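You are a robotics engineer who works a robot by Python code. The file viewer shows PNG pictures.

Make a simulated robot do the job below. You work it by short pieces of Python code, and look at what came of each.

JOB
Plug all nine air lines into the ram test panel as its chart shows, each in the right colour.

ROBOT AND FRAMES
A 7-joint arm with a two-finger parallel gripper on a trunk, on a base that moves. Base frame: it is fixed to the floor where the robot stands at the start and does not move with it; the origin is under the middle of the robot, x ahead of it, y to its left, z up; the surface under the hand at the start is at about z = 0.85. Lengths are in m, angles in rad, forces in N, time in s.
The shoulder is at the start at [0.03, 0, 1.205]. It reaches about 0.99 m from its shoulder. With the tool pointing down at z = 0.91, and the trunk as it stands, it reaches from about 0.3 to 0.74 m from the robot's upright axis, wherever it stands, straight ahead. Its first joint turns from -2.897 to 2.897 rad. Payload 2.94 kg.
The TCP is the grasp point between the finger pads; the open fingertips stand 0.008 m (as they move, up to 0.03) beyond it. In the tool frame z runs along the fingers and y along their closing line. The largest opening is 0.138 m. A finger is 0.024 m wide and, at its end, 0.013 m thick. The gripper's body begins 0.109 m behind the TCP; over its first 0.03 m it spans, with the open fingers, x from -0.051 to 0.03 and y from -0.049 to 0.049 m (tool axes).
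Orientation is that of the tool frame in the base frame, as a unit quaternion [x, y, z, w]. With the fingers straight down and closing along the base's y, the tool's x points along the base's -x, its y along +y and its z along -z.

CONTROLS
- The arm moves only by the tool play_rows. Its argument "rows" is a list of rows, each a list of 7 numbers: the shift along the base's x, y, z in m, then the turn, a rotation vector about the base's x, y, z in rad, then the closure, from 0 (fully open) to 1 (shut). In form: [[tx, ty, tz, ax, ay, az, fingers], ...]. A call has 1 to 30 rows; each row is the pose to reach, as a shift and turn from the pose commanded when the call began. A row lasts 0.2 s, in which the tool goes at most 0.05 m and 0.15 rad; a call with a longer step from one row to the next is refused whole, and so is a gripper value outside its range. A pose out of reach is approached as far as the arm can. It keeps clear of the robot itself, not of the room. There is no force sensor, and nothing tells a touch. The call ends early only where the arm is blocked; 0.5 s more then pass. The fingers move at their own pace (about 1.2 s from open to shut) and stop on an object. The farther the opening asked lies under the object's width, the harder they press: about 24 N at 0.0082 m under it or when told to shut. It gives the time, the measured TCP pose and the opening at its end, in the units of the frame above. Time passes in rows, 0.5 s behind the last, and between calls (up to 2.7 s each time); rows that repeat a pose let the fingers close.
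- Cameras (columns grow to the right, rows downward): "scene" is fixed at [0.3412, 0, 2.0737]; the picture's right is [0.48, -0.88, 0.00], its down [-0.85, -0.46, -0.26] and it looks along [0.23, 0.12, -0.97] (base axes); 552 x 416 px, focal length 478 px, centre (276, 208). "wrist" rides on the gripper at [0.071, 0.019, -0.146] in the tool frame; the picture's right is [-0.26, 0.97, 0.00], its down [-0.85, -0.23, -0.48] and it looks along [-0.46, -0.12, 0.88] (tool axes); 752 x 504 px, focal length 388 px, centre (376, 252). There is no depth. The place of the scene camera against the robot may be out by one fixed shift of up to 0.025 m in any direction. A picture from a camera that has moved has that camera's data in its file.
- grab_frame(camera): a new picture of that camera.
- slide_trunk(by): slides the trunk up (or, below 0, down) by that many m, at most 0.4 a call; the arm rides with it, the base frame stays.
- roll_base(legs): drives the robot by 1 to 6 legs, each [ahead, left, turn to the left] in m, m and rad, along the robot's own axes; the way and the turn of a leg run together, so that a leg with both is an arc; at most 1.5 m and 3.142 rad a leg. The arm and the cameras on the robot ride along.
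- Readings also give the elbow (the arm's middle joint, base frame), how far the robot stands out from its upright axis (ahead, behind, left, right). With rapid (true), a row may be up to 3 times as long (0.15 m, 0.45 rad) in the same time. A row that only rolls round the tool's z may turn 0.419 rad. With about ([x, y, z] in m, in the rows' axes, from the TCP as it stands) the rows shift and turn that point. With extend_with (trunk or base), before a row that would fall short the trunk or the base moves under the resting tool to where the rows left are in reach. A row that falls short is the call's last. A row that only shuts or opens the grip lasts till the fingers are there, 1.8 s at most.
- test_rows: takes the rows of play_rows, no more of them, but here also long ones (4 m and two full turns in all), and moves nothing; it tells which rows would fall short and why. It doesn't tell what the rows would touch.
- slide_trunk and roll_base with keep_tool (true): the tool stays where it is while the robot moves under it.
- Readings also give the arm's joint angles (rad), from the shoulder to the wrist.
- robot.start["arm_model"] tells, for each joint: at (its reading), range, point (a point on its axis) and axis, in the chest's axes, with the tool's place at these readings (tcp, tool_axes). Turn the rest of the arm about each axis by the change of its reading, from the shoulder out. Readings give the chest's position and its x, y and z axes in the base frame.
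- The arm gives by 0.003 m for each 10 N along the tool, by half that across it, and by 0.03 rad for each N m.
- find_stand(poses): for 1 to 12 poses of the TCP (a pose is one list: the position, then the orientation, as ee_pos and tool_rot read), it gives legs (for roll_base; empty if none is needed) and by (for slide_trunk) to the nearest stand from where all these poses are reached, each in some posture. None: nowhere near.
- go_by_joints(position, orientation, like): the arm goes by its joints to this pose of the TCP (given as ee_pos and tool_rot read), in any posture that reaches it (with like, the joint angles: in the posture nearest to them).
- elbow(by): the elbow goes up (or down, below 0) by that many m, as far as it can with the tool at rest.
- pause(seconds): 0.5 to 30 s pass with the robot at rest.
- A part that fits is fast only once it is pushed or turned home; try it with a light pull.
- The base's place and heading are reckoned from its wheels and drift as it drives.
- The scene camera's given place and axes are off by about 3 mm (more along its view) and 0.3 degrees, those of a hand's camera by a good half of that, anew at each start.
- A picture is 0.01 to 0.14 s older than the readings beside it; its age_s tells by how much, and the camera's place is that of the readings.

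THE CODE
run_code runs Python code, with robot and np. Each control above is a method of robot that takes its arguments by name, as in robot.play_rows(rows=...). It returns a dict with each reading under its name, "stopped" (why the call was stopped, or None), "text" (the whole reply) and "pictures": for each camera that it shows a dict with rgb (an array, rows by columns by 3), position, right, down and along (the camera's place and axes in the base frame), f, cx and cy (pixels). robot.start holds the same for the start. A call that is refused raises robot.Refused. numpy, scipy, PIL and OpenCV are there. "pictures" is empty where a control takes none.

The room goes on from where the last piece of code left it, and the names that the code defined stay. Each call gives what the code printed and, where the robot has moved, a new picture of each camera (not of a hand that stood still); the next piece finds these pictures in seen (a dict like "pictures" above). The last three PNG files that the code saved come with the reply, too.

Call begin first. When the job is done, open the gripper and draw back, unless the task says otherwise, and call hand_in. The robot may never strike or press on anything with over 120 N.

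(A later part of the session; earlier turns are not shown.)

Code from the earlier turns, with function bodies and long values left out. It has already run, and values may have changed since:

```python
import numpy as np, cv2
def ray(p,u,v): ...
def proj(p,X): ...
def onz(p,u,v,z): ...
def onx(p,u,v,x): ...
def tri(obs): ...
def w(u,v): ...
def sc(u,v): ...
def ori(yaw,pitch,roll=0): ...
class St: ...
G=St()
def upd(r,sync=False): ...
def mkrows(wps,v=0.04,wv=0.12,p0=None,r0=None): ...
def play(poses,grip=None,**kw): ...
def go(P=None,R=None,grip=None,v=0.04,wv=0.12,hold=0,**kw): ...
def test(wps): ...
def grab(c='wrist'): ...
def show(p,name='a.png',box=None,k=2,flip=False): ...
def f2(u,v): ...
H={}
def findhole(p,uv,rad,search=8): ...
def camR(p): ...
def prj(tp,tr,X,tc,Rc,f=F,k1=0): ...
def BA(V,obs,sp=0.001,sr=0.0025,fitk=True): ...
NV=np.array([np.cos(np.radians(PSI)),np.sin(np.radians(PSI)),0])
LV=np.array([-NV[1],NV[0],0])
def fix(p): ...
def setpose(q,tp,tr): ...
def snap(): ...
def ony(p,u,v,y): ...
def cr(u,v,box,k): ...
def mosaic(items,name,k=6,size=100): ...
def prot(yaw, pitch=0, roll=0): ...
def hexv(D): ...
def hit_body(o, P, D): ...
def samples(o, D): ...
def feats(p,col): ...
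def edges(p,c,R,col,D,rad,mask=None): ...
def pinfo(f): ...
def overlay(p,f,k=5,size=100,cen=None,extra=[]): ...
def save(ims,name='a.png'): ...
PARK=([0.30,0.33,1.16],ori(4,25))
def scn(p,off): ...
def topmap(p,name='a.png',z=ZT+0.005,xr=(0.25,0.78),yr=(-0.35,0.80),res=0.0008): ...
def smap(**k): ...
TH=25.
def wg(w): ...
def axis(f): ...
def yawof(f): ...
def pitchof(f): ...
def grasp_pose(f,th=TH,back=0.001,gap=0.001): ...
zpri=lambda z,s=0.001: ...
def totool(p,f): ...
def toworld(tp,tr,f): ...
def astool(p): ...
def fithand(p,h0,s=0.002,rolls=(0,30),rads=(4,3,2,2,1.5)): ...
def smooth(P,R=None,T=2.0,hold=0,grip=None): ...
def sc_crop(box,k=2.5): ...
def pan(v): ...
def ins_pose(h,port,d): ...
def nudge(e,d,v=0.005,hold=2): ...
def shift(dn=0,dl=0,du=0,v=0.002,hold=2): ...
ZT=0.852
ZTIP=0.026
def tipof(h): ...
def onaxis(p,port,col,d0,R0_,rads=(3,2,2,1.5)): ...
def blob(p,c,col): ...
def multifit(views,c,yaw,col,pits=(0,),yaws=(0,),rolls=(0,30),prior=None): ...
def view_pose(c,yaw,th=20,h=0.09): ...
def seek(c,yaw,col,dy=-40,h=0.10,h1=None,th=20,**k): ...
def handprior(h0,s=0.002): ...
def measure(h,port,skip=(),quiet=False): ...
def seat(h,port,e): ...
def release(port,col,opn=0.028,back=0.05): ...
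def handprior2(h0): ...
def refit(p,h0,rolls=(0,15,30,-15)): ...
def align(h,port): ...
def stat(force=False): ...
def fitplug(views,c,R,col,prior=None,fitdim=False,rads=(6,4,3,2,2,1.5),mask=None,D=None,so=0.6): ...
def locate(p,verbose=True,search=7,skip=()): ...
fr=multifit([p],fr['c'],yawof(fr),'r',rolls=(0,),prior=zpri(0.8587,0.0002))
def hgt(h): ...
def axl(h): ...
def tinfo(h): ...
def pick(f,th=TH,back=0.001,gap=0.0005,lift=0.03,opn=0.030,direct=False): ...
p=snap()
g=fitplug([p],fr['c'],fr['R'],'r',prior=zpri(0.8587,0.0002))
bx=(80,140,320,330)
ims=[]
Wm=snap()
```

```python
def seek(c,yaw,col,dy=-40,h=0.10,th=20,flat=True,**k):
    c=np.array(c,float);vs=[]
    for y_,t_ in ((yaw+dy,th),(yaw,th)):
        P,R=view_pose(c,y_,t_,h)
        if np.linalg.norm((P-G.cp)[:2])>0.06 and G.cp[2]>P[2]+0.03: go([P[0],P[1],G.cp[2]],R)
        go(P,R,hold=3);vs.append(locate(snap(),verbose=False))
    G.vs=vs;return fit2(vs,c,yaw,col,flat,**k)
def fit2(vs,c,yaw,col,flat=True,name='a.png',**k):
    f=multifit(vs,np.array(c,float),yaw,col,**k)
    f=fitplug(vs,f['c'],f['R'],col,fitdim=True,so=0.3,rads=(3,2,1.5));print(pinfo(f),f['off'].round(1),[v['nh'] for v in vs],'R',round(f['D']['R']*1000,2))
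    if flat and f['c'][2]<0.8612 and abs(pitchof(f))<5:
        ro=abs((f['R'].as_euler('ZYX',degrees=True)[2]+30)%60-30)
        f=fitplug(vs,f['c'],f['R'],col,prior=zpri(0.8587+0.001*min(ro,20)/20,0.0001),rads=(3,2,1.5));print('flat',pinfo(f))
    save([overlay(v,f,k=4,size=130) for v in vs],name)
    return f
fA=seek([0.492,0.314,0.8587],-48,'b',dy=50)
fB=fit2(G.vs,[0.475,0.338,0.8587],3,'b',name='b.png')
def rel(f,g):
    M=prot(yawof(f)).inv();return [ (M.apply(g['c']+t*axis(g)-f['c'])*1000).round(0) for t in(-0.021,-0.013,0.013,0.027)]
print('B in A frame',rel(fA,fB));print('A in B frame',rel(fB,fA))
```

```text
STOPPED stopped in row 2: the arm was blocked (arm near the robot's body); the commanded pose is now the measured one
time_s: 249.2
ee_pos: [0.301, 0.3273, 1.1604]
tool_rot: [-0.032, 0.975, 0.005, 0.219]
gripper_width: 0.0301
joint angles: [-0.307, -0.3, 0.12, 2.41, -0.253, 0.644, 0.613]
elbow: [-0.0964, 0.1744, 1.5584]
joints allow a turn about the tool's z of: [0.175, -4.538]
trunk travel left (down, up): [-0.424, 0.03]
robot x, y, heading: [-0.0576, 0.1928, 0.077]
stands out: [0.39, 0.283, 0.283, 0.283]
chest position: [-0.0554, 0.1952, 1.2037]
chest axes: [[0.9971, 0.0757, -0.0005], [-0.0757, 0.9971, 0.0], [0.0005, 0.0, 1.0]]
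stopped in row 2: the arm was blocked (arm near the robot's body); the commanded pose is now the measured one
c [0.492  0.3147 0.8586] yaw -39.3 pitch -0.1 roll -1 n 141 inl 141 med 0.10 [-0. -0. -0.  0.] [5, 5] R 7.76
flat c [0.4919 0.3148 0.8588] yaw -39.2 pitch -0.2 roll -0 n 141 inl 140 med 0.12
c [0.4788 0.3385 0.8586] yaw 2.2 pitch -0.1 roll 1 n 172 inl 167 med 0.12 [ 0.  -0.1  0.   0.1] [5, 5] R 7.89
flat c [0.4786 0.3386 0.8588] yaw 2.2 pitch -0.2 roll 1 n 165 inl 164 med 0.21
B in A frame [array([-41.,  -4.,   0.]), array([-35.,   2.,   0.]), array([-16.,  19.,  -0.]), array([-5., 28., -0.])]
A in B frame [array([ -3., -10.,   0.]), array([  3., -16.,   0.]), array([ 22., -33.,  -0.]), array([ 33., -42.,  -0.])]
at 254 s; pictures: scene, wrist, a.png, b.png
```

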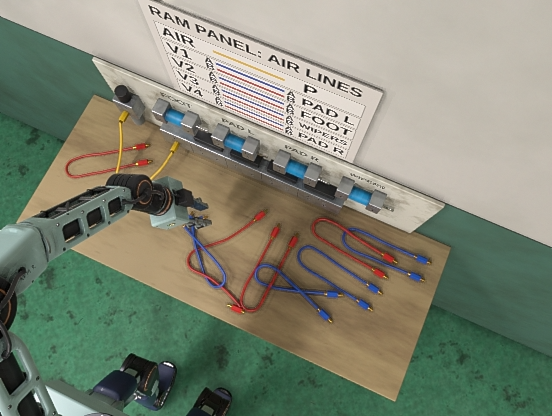

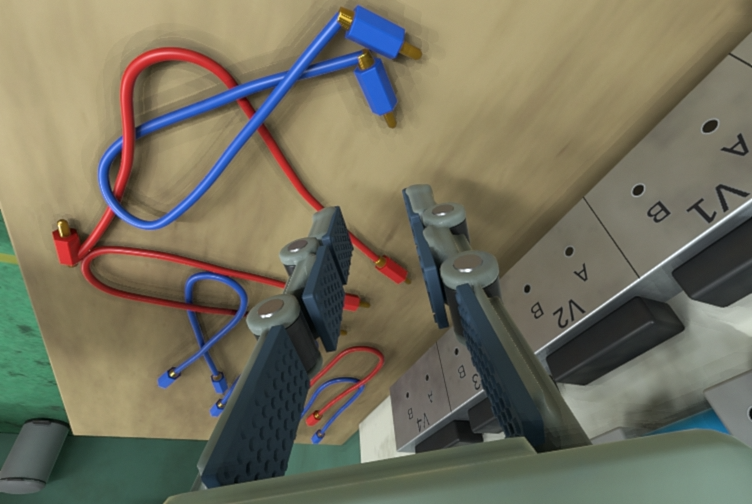

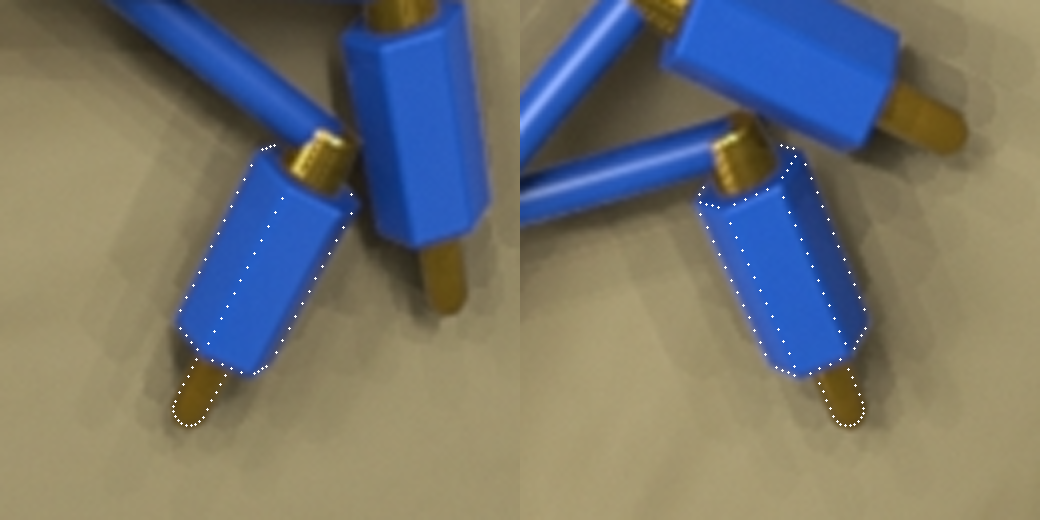

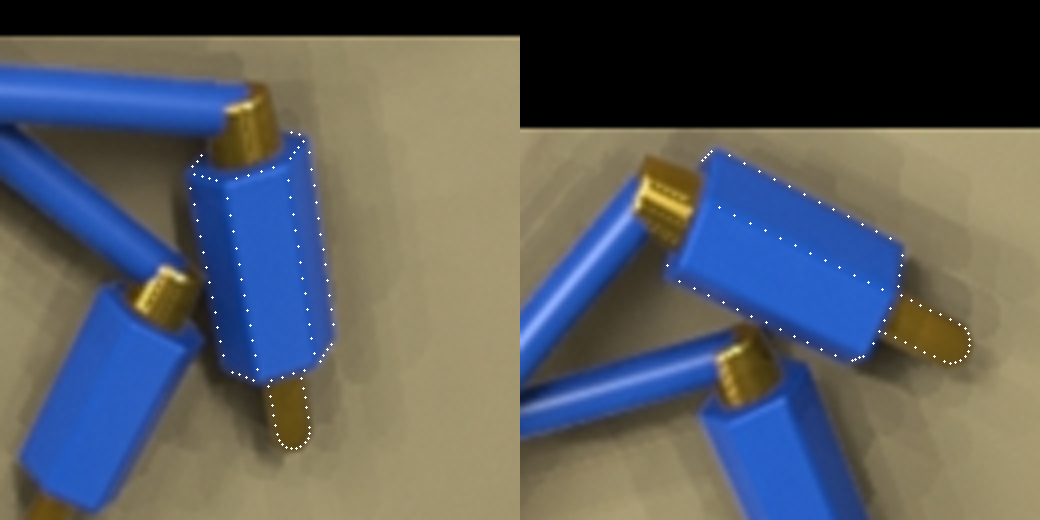

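```python
class Halt(Exception): pass
def play(poses,grip=None,**kw):
    if grip is not None: G.grip=grip
    for i in range(0,len(poses),30):
        ch=poses[i:i+30]
        rows=[[*map(float,P-G.cp),*map(float,(R*G.cr.inv()).as_rotvec()),float(G.grip)] for P,R in ch]
        r=robot.play_rows(rows=rows,**kw)
        G.cp,G.cr=ch[-1][0].copy(),ch[-1][1]
        upd(r)
        if r.get('stopped'): stat(True);raise Halt(r['stopped'])
    return r
PARK=([0.36,0.62,1.25],ori(20,15))
h_=pick(fA,back=-0.012,opn=0.025,lift=0.004)
smooth(G.cp+[0.025,-0.065,0],ori(-10,25),T=1.5);go(G.cp-[0,0,0.003],hold=1);go(grip=wg(0.03),hold=2);go(G.cp+[0,0,0.05],v=0.02)
fB=seek(fB['c'],yawof(fB),'b',dy=-35)
```

```text
near c [0.4918 0.3148 0.8589] yaw -39.5 pitch -0.6 roll 0 n 68 inl 64 med 0.30
open c [11.5 -0.3 19.9] h 22.9 ax -2.0 tilt 25.1 side -0.2 inl 62/69 nh 6 dz 0.6
shut c [11.3  0.  19.4] h 22.4 ax -1.9 tilt 25.3 side -0.4 inl 52/57 w 0.0161
lift c [11.4  0.1 19.5] h 22.5 ax -2.2 tilt 24.8 side -0.4 inl 52/58 w 0.0161
no blob
c [0.4786 0.3386 0.8588] yaw 2.2 pitch -0.0 roll 0 n 1 inl 0 med 1.00 [0. 0. 0. 0.] [3, 5] R 7.67
flat c [0.4786 0.3386 0.8587] yaw 2.2 pitch -0.0 roll 0 n 1 inl 0 med 1.00
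at 267 s; pictures: scene, wrist, a.png
```

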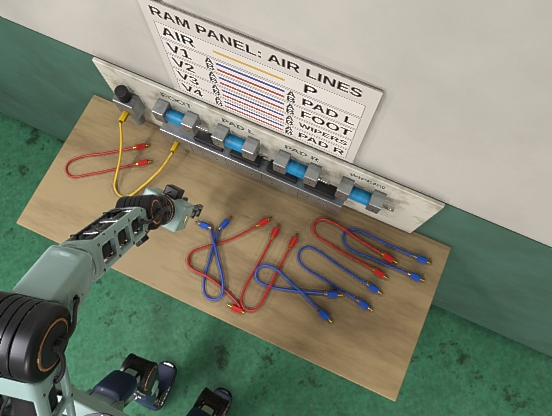

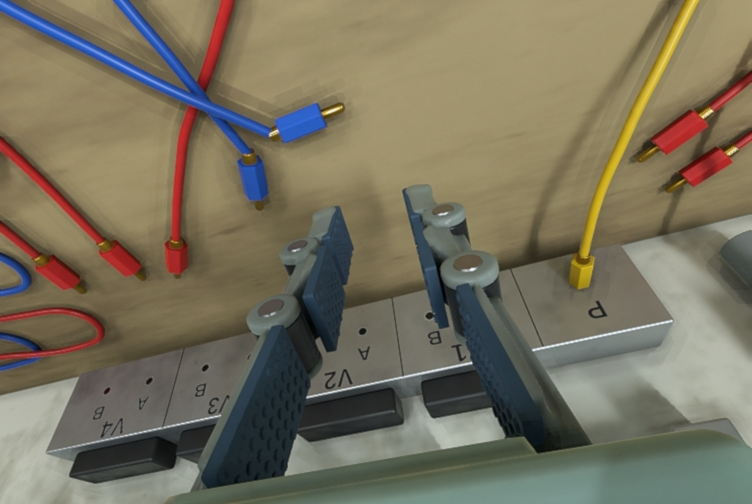

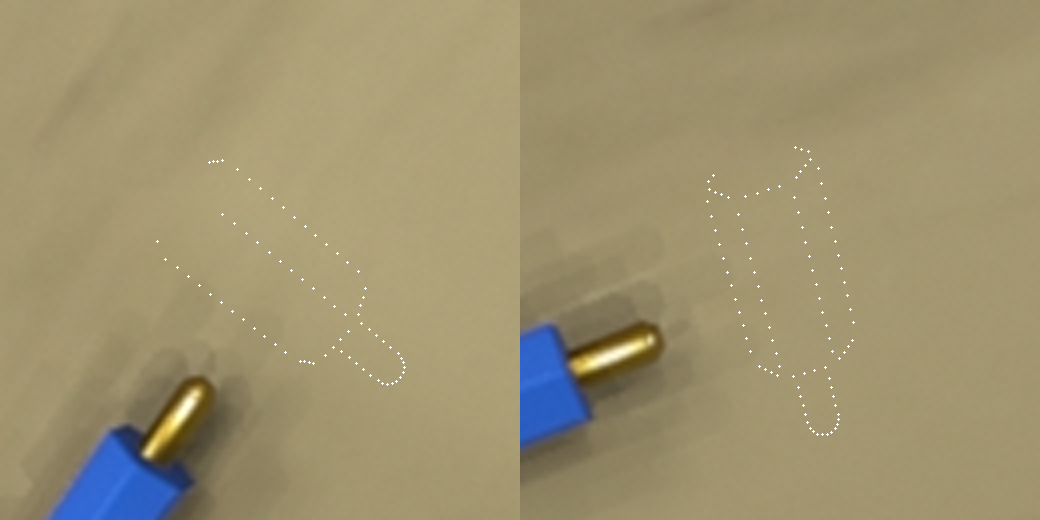

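```python
def guess(p,b,t,z=0.8587):
    c=onz(p,*b,z);d=onz(p,*t,z)-c;y=np.degrees(np.arctan2(d[1],d[0]));print('guess',c,round(y));return c,y
c,y=guess(G.vs[1],(300,122),(342,107))
fB=seek(c,y,'b',dy=-45);stat(True)
hh=pick(fB,lift=0.04);stat(True)
```

```text
guess [0.4879 0.2922 0.8587] 96
c [0.4876 0.2939 0.8588] yaw 95.8 pitch -5.4 roll 6 n 173 inl 155 med 0.21 [ 0. -0. -0. -0.] [4, 3] R 7.86
pos [0.4994 0.312  0.9603] err mm [0.1 1.6 1.6] rot err 0.3 w 0.0296 q [0.677, 1.016, 0.977, 1.635, -0.579, 0.876, -1.213]
near c [0.4876 0.294  0.8589] yaw 95.6 pitch -5.9 roll 2 n 58 inl 54 med 0.18
open c [-0.5  0.8 24.1] h 21.7 ax 10.6 tilt 24.7 side -0.1 inl 57/59 nh 2 dz 0.9
shut c [-0.6  0.3 23.9] h 21.5 ax 10.4 tilt 24.4 side -0.6 inl 37/40 w 0.0161
lift c [-0.7  0.2 23.8] h 21.3 ax 10.5 tilt 24.7 side -0.6 inl 42/44 w 0.0161
pos [0.4888 0.2853 0.9208] err mm [-0.4 -0.2  0.2] rot err 0.3 w 0.0161 q [0.7, 1.04, 0.913, 1.686, -0.611, 0.798, -1.236]
at 278 s; pictures: scene, wrist, a.png
```

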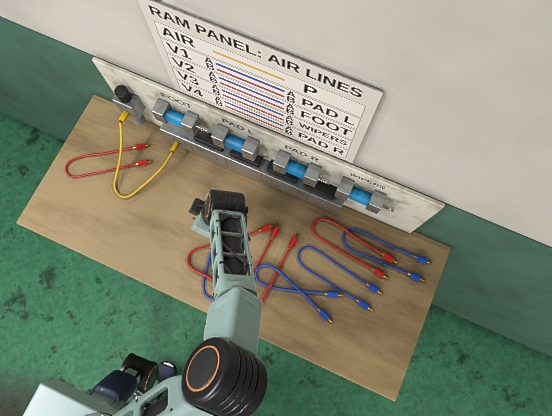

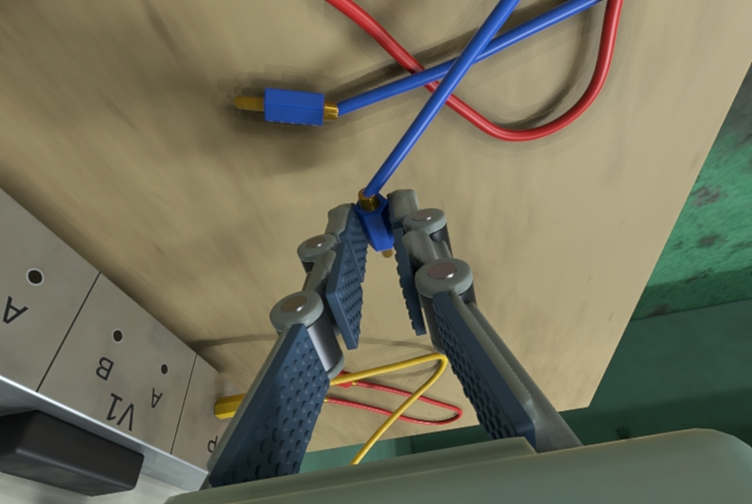

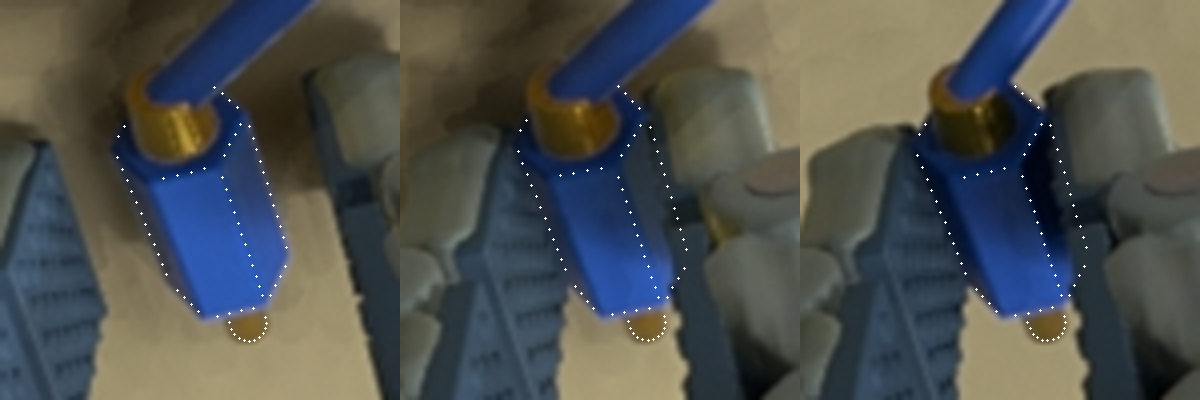

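```python
bx=(130,160,330,340);ims=[]
smooth([0.48,0.27,1.02],ori(30,25),T=2.5);ims.append(sc_crop(bx,2.6))
smooth([0.45,0.22,1.12],ori(-20,25),T=2.5);ims.append(sc_crop(bx,2.6))
smooth([0.44,0.20,1.19],ori(-20,25),T=2.0,hold=2);ims.append(sc_crop(bx,2.6))
save(ims);stat(True)
```

```text
pos [0.4412 0.2002 1.1904] err mm [1.2 0.2 0.4] rot err 0.4 w 0.0161 q [0.14, -0.002, 0.178, 2.039, -0.288, 0.731, 0.637]
at 286 s; pictures: scene, wrist, a.png
```

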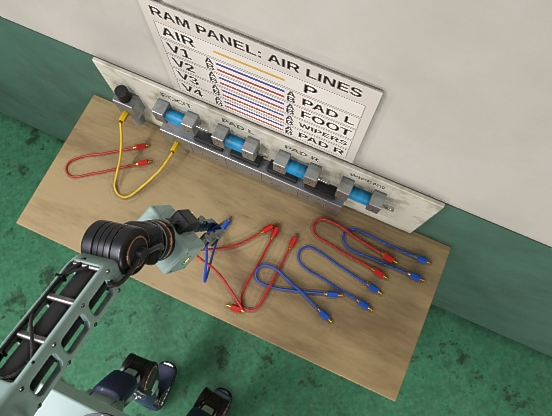

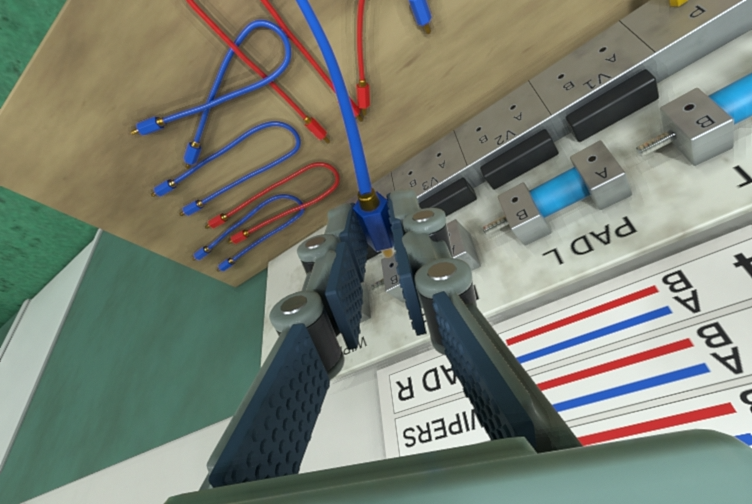

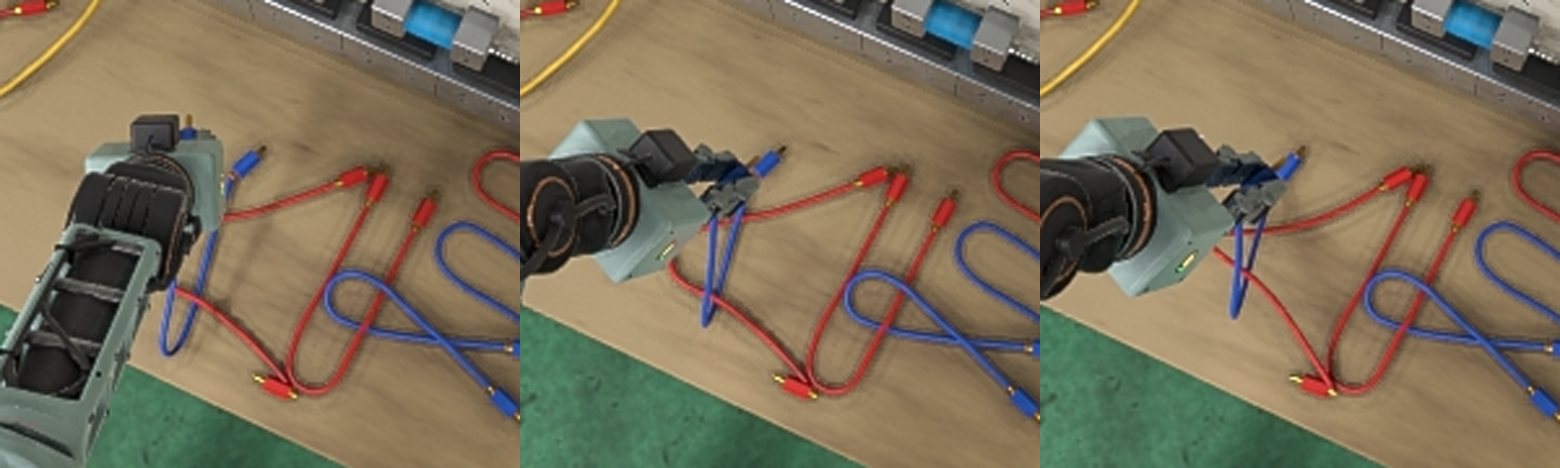

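```python
ims=[]
smooth([0.42,0.19,1.25],ori(-20,25),T=2.0,hold=2);ims.append(sc_crop(bx,2.6))
smooth([0.40,0.19,1.30],ori(-20,25),T=2.0,hold=2);ims.append(sc_crop(bx,2.6))
smooth([0.40,0.20,1.35],ori(-20,25),T=2.0,hold=4);ims.append(sc_crop(bx,2.6))
save(ims);stat(True)
```

```text
pos [0.4015 0.1995 1.3506] err mm [ 1.5 -0.5  0.6] rot err 0.4 w 0.0161 q [-0.155, -0.173, -0.086, 1.747, -0.234, 1.189, 0.534]
at 296 s; pictures: scene, wrist, a.png
```

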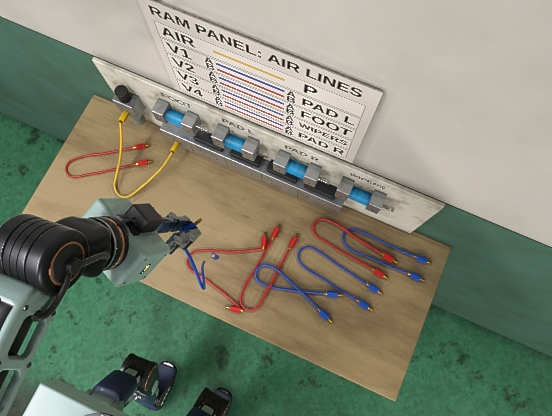

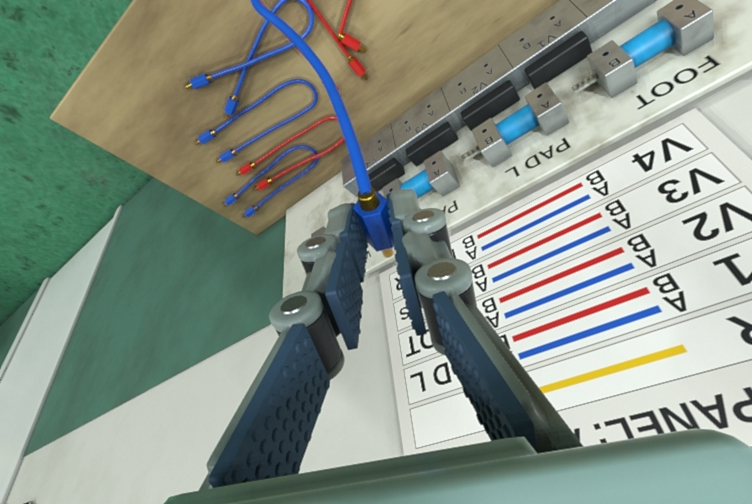

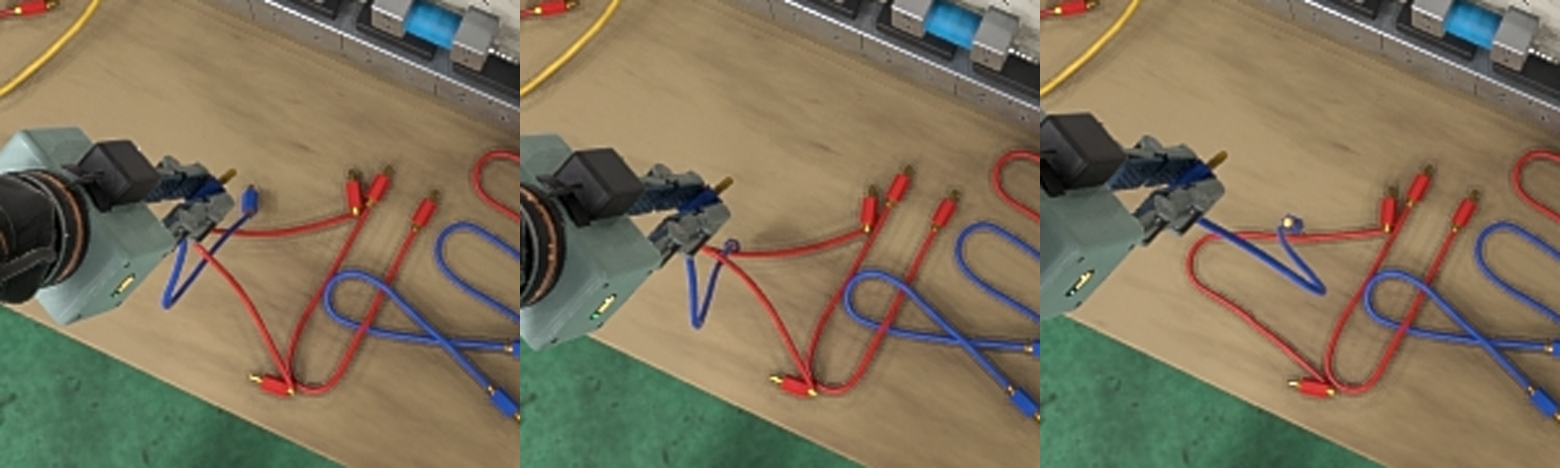

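```python
bx=(90,120,290,310);ims=[]
smooth([0.535,0.365,1.35],ori(4,25),T=4.0,hold=10);ims.append(sc_crop(bx,2.6))
smooth([0.535,0.365,1.28],T=1.5)
smooth([0.46,0.32,1.13],T=2.5);ims.append(sc_crop(bx,2.6))
P,R=ins_pose(hh,'V2A',-0.07)
smooth(P+[0,0,0.05],R,T=2.5,hold=1);ims.append(sc_crop(bx,2.6))
save(ims,'b.png')
hh,e=align(hh,'V2A');save(G.ims)
```

```text
V2A: tip [-18.7  -0.2   0.3] yaw 0.1 pitch -0.0 nh 5 lag [-0.3 -0.2 -0.8]
refit c [-0.7  0.2 23.8] h 21.3 ax 10.8 tilt 25.3 side -0.2 inl 41/47 w 0.0161
V2A: tip [-3.9  0.4 -1. ] yaw 0.4 pitch -0.8 nh 5 lag [-0.6  0.6 -0.5]
V2A: tip [-3.9  0.4  0.2] yaw 0.4 pitch -0.8 nh 5 lag [0.1 0.2 1.7]
at 318 s; pictures: scene, wrist, b.png, a.png
```

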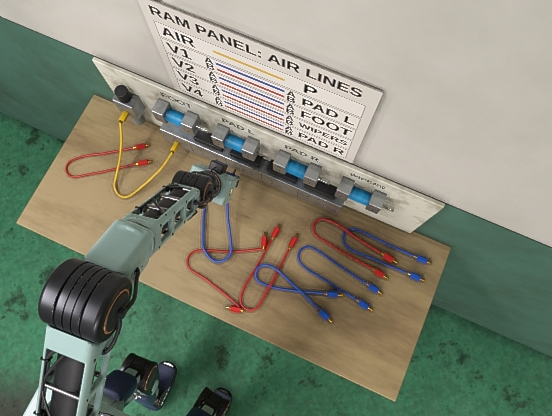

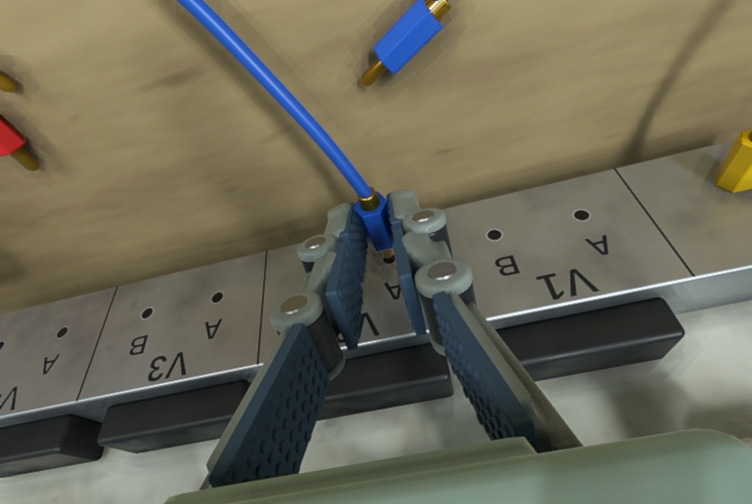

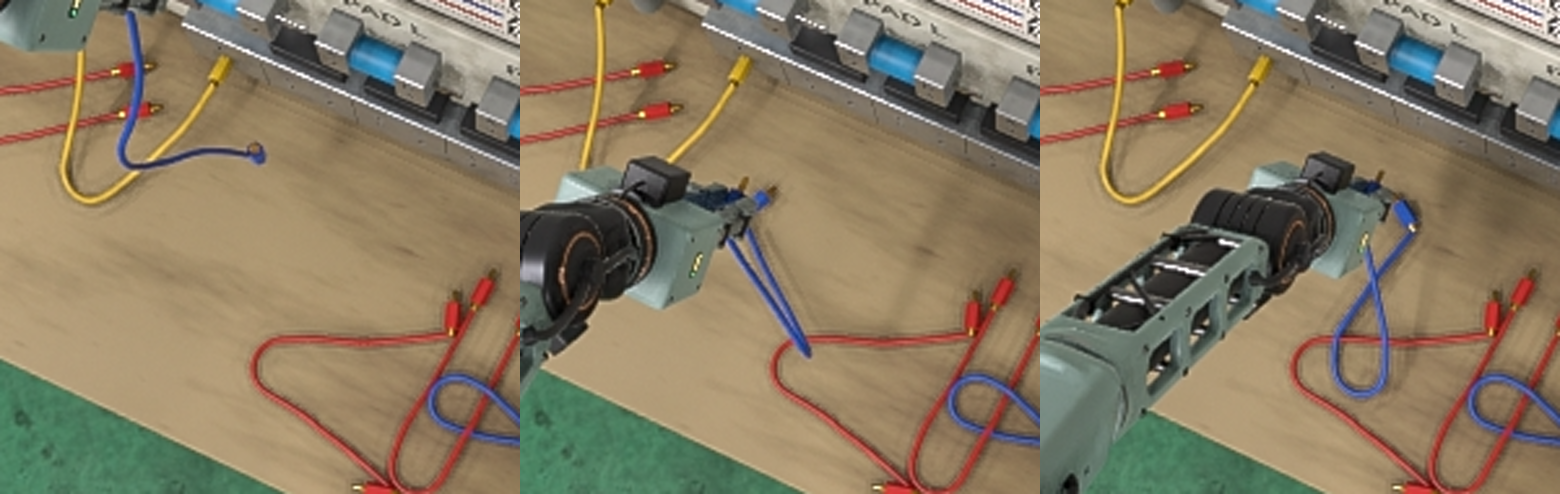

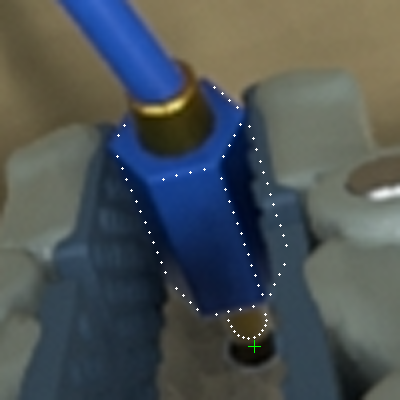

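```python
ok=seat(hh,'V2A',e)
if ok: release('V2A','b')
```

```text
V2A: tip [ 4.6  0.  -0.3] yaw 0.5 pitch -1.2 nh 5 lag [ 0.5 -0.9  1. ]
V2A: tip [12.3  0.1 -0.4] yaw 0.5 pitch -1.4 nh 5 lag [ 3.4 -0.3  0.5]
V2A: tip [14.2  0.1 -0.4] yaw 0.4 pitch -1.6 nh 5 lag [ 5.8 -0.6 -0.7]
V2A: tip [14.2  0.1 -0.5] yaw 0.4 pitch -1.9 nh 5 lag [ 7.7 -0.7 -0.7]
V2A: tip [14.2  0.1 -0.4] yaw 0.5 pitch -1.0 nh 5 lag [-2.7 -0.7 -0.3]
V2A body centre from face -12.9 (flush = -13) inl 48 nh 9
at 327 s; pictures: scene, wrist, a.png
```

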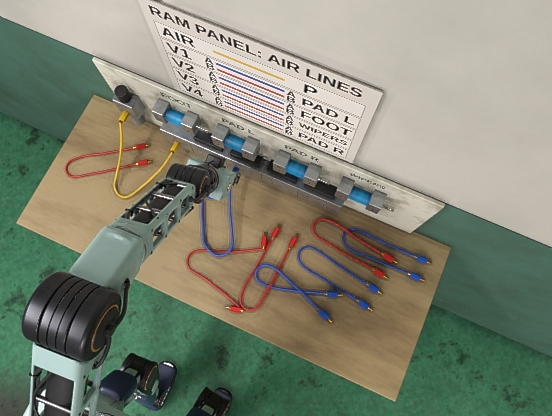

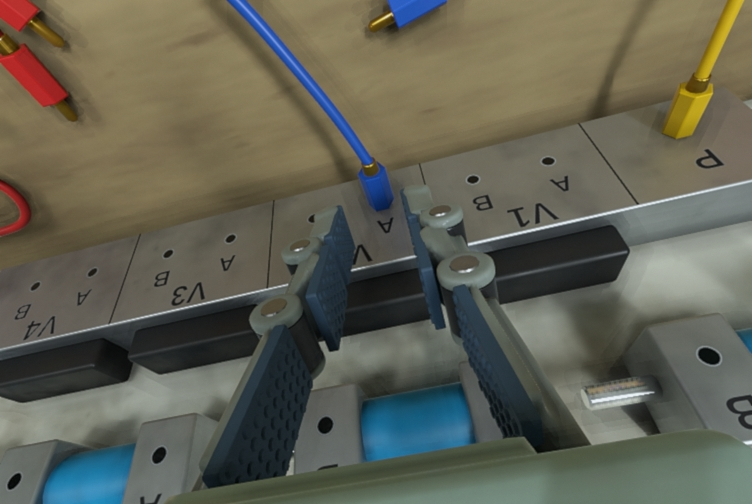

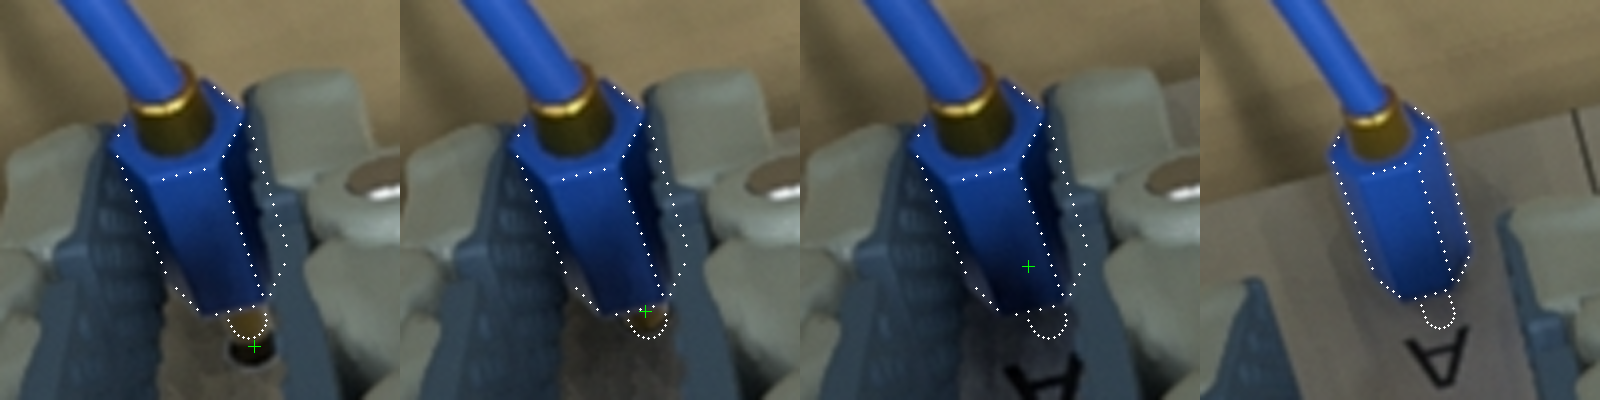

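```python
HP=np.array([[x_,y_,z_] for x_ in(-0.04,0.03) for y_ in(-0.049,0.049) for z_ in(-0.109,-0.17)]+[[-0.051,y_,z_] for y_ in(-0.022,0.022) for z_ in(-0.12,-0.16)]+[[0.08+a,0.02+b,-0.16+c] for a in(-.018,.018) for b in(-.018,.018) for c in(-.018,.018)]+[[a,b,-0.29] for a in(-.04,.04) for b in(-.05,.05)]+[[a,b,-0.1] for a in(-.015,.015) for b in(-.04,.04)])
def clearance(P,R):
    Q=R.apply(HP)+P;d=-(Q-H['V2A'])@NV;l=(Q-H['V2A'])@LV
    ex=np.where((Q[:,2]>1.075)|(l<-0.385)|(l>0.345),0.035,0)
    return (d+ex).min(),Q[:,2].min()-ZT
_play=play
def play(poses,grip=None,**kw):
    for P,R in poses:
        c=clearance(P,R)
        if c[0]<0.006 or c[1]<0.02: raise Halt(f'guard {c} at {P}')
    return _play(poses,grip,**kw)
c,y=guess(seen['wrist'],(414,6),(370,28))
go(G.cp+[-0.04,0,0.02])
f=seek(c,y,'b',dy=45)
```

```text
guess [0.5655 0.3222 0.8587] -76
c [0.5626 0.3235 0.8583] yaw -72.3 pitch 0.3 roll -6 n 159 inl 149 med 0.18 [-0.  -0.1  0.   0. ] [3, 2] R 7.63
flat c [0.5625 0.3238 0.859 ] yaw -72.4 pitch 0.1 roll -6 n 160 inl 157 med 0.16
at 332 s; pictures: scene, wrist, a.png
```

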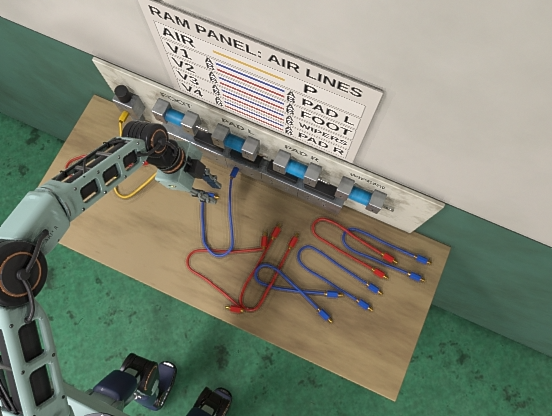

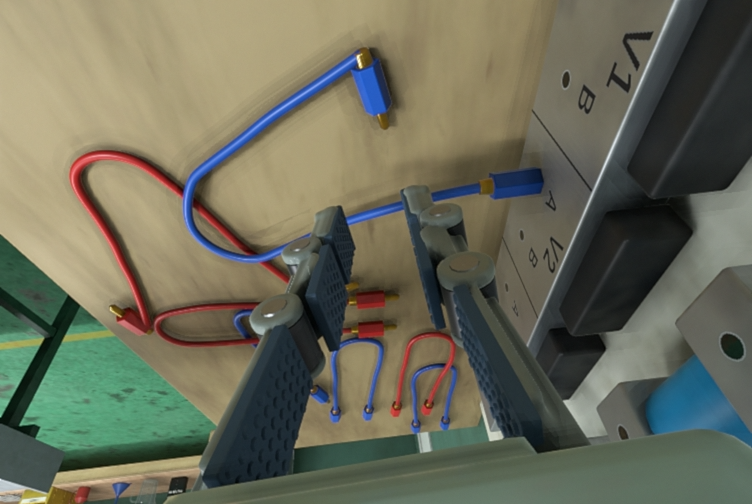

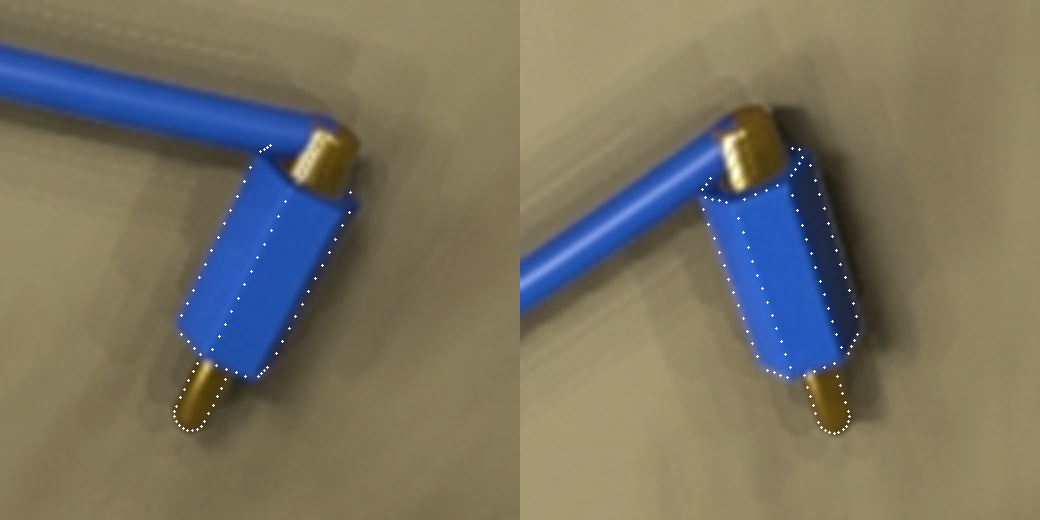

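```python
def putdown(h,c,yaw,up=0.006,T=1.5):
    a=axis(h);tilt=np.degrees(np.arctan2(a[2],-a[0]));R=ori(yaw,tilt)
    P=np.array([c[0],c[1],0.8592])-R.apply(h['c'])
    smooth(P+[0,0,up],R,T=T);go(P,R,v=0.004,hold=1);go(grip=wg(0.028),hold=2);go(G.cp+[0,0,0.004],hold=2)
    p=locate(snap(),verbose=False);w_=toworld(P,R,h)
    g=multifit([p],w_['c'],yaw,h['col'],prior=zpri(0.8587,0.0002),rolls=(0,));print('down',pinfo(g));return g
h_=pick(f,back=-0.009,opn=0.026,lift=0.005)
g=putdown(h_,(0.555,0.37),25,T=2.5)
hh=pick(g,direct=True,opn=0.028)
```

```text
near c [0.5626 0.3245 0.859 ] yaw -73.0 pitch -0.3 roll -0 n 58 inl 54 med 0.17
open c [ 7.7 -0.4 21.2] h 22.5 ax 2.0 tilt 24.8 side 0.4 inl 46/47 nh 2 dz 0.9
shut c [ 7.8 -0.  21.4] h 22.7 ax 1.9 tilt 24.7 side 0.7 inl 44/49 w 0.0158
lift c [ 7.8  0.1 21.4] h 22.7 ax 1.8 tilt 24.5 side 0.7 inl 46/51 w 0.0158
down c [0.5544 0.3707 0.8589] yaw 25.0 pitch 0.0 roll 0 n 73 inl 70 med 0.31
open c [ 0.5 -0.6 25.3] h 23.2 ax 10.2 tilt 24.9 side 0.1 inl 68/68 nh 2 dz 1.2
shut c [ 0.2  0.4 24.7] h 22.3 ax 10.6 tilt 25.7 side 0.1 inl 37/41 w 0.016
lift c [ 0.1  0.4 24.6] h 22.2 ax 10.7 tilt 26.0 side 0.0 inl 46/47 w 0.016
at 347 s; pictures: scene, wrist, a.png
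```

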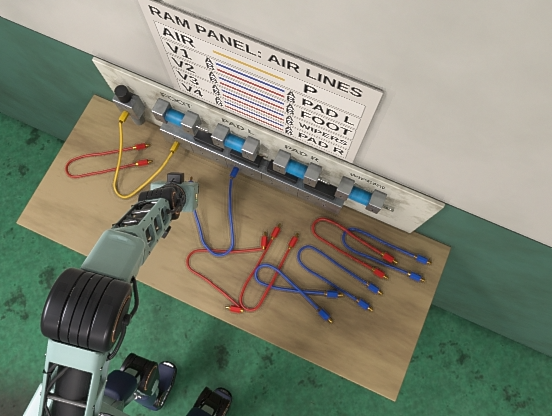

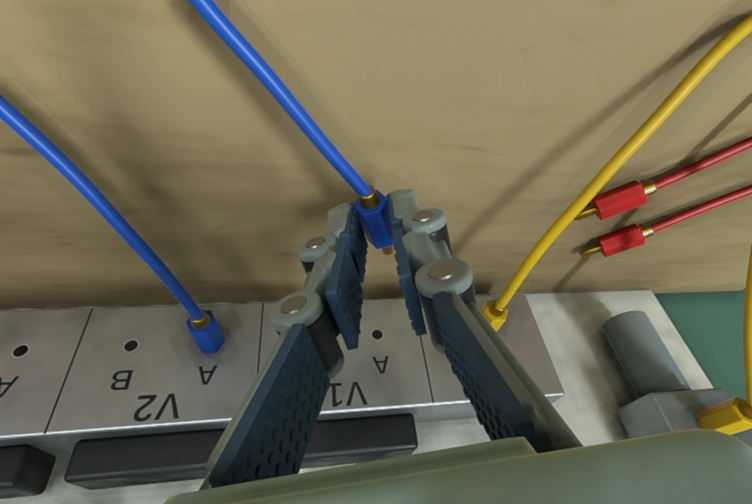

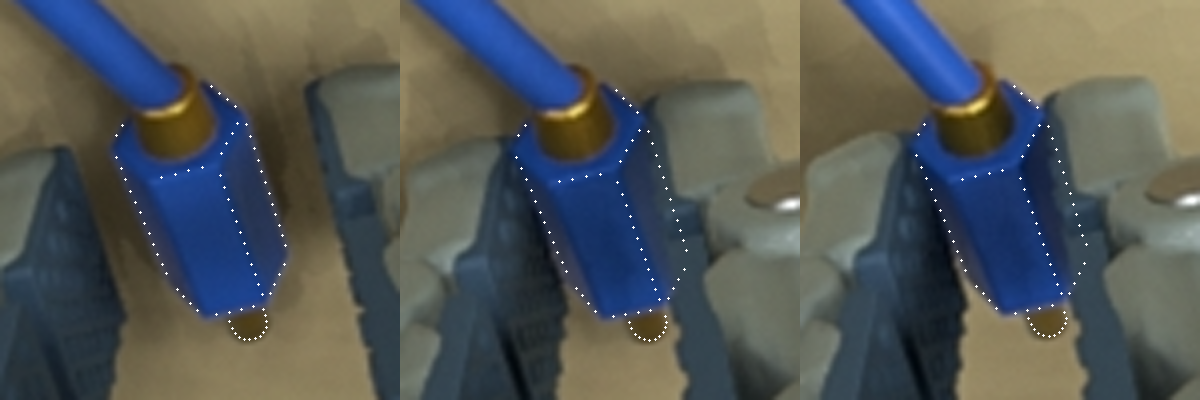

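```python
def plug(h,port,via=None,T=2.5):
    P,R=ins_pose(h,port,-0.06)
    if via is not None: smooth(via,R,T=T)
    smooth(P+[0,0,0.01],R,T=T if via is None else 1.5)
    h,e=align(h,port)
    if seat(h,port,e): release(port,h['col'])
    return h
hh=plug(hh,'FA',via=[0.54,0.40,1.02])
go([0.47,0.35,1.15],ori(4,15));go(*PARK);_=smap(name='b.png')
```

```text
FA: tip [-17.6   0.8  -0.2] yaw 0.1 pitch -0.0 nh 6 lag [-0.8  0.2  0.9]
refit c [ 0.2  0.4 24.8] h 22.4 ax 10.6 tilt 25.8 side 0.1 inl 45/48 w 0.016
FA: tip [-5.1 -0.4 -0.5] yaw 0.2 pitch 0.2 nh 6 lag [-0.4  0.1  0. ]
FA: tip [5.  0.1 1. ] yaw 0.2 pitch -0.0 nh 4 lag [ 0.8 -0.6 -0.2]
FA: tip [12.3  0.1  1. ] yaw 0.1 pitch -0.6 nh 4 lag [ 3.5 -1.2 -0.2]
FA: tip [12.6  0.3  0.7] yaw 0.1 pitch -0.9 nh 4 lag [ 7.1 -1.4 -0.1]
FA: tip [12.8  0.1  1. ] yaw 0.3 pitch 0.2 nh 4 lag [-2.7 -1.2  0.2]
FA body centre from face -13.2 (flush = -13) inl 51 nh 4
at 367 s; pictures: scene, wrist, a.png, b.png
```

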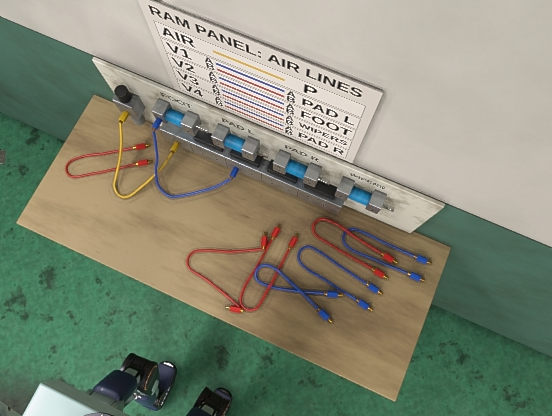

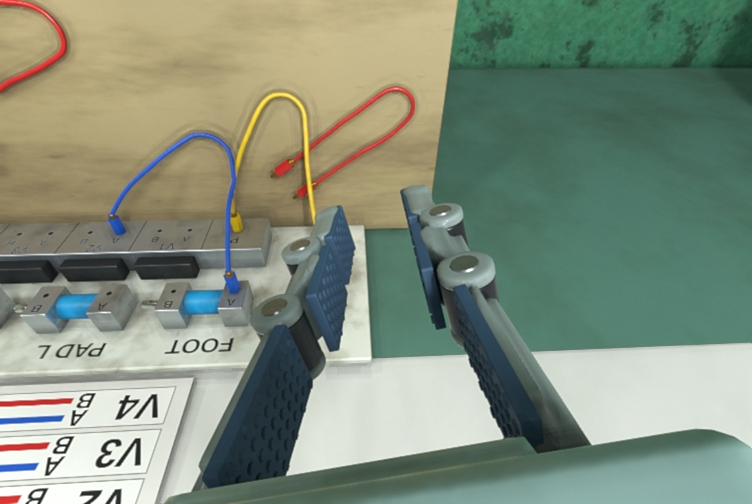

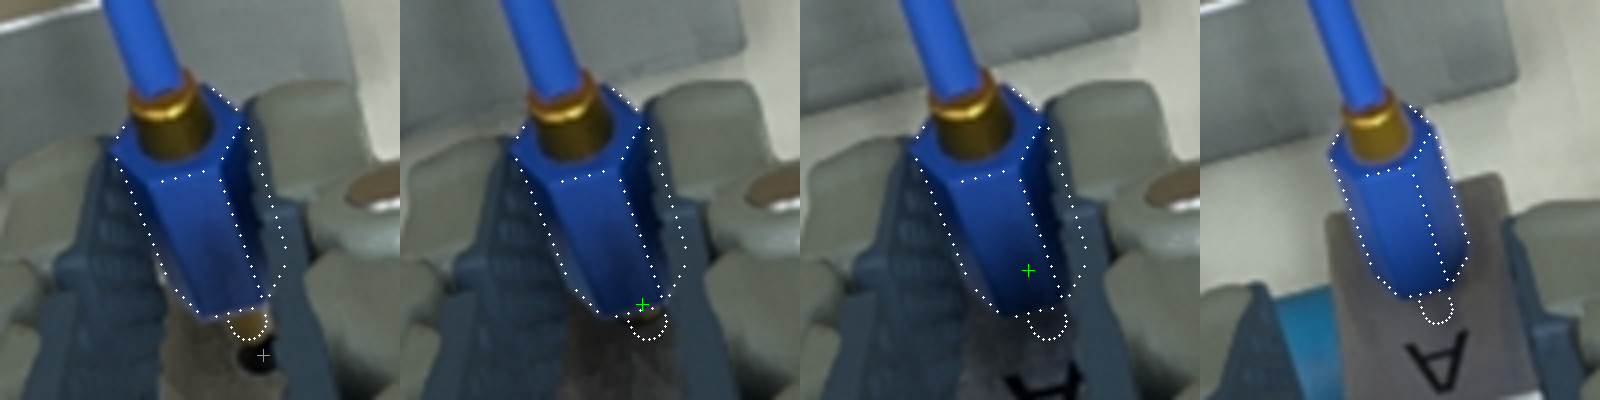

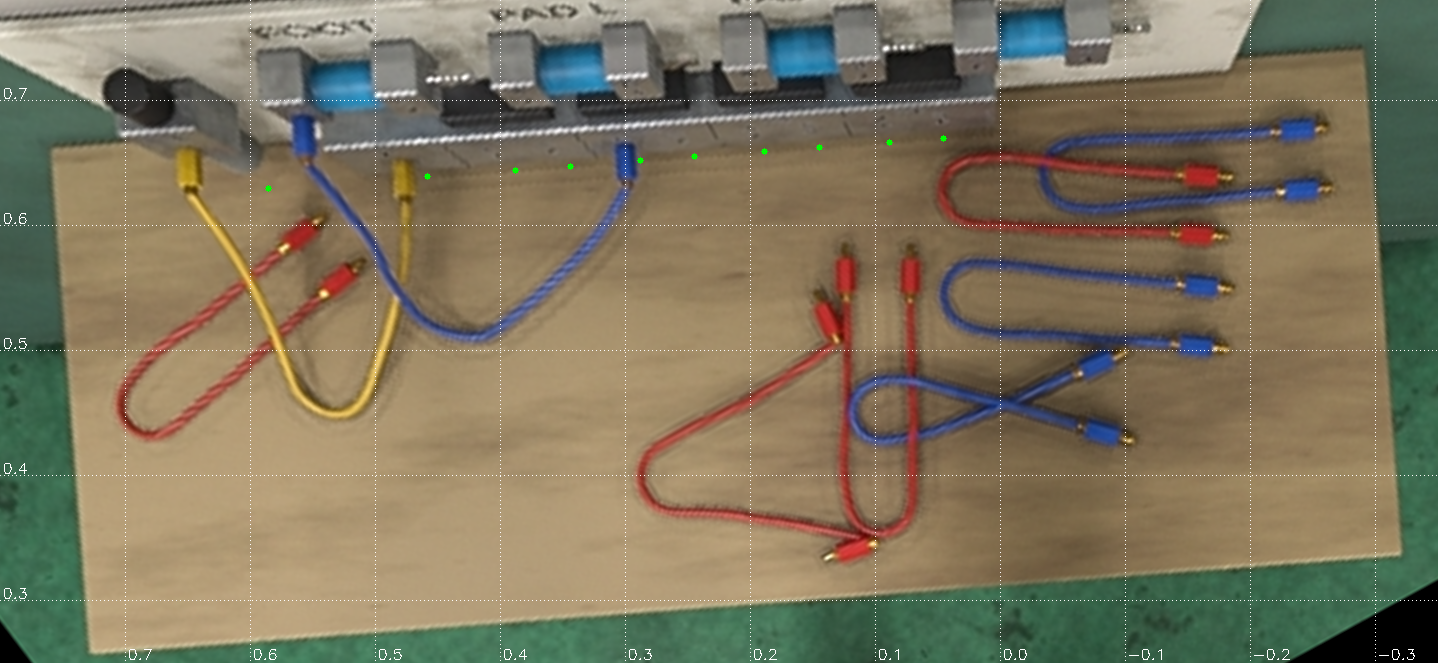

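```python
def hosegrab(xy,yaw,opn=0.03,th=0,z=0.855):
    R=ori(yaw,th);P=np.array([xy[0],xy[1],ZT+0.0012+ZTIP*np.cos(np.radians(th))+0.012*np.sin(np.radians(abs(th)))])
    go([P[0],P[1],max(G.cp[2],1.05)],R,grip=wg(opn));go(P+[0,0,0.04],hold=2);pa=snap()
    go(P,v=0.01,hold=1);pb=snap();go(grip=1,hold=2);pc=snap();print('w',G.last['gripper_width'])
    save([cv2.resize(q['rgb'][110:310,270:470],None,fx=2,fy=2,interpolation=cv2.INTER_CUBIC) for q in(pa,pb,pc)])
hosegrab((0.402,0.286),0)
if G.last['gripper_width']>0.002:
    go(G.cp+[0,0,0.004]);smooth([0.425,0.42,G.cp[2]],T=3);go(G.cp-[0,0,0.003]);go(grip=wg(0.03),hold=2);go(G.cp+[0,0,0.15])
go(*PARK);_=smap(name='b.png')
```

```text
w 0.0051
at 383 s; pictures: scene, wrist, a.png, b.png
```

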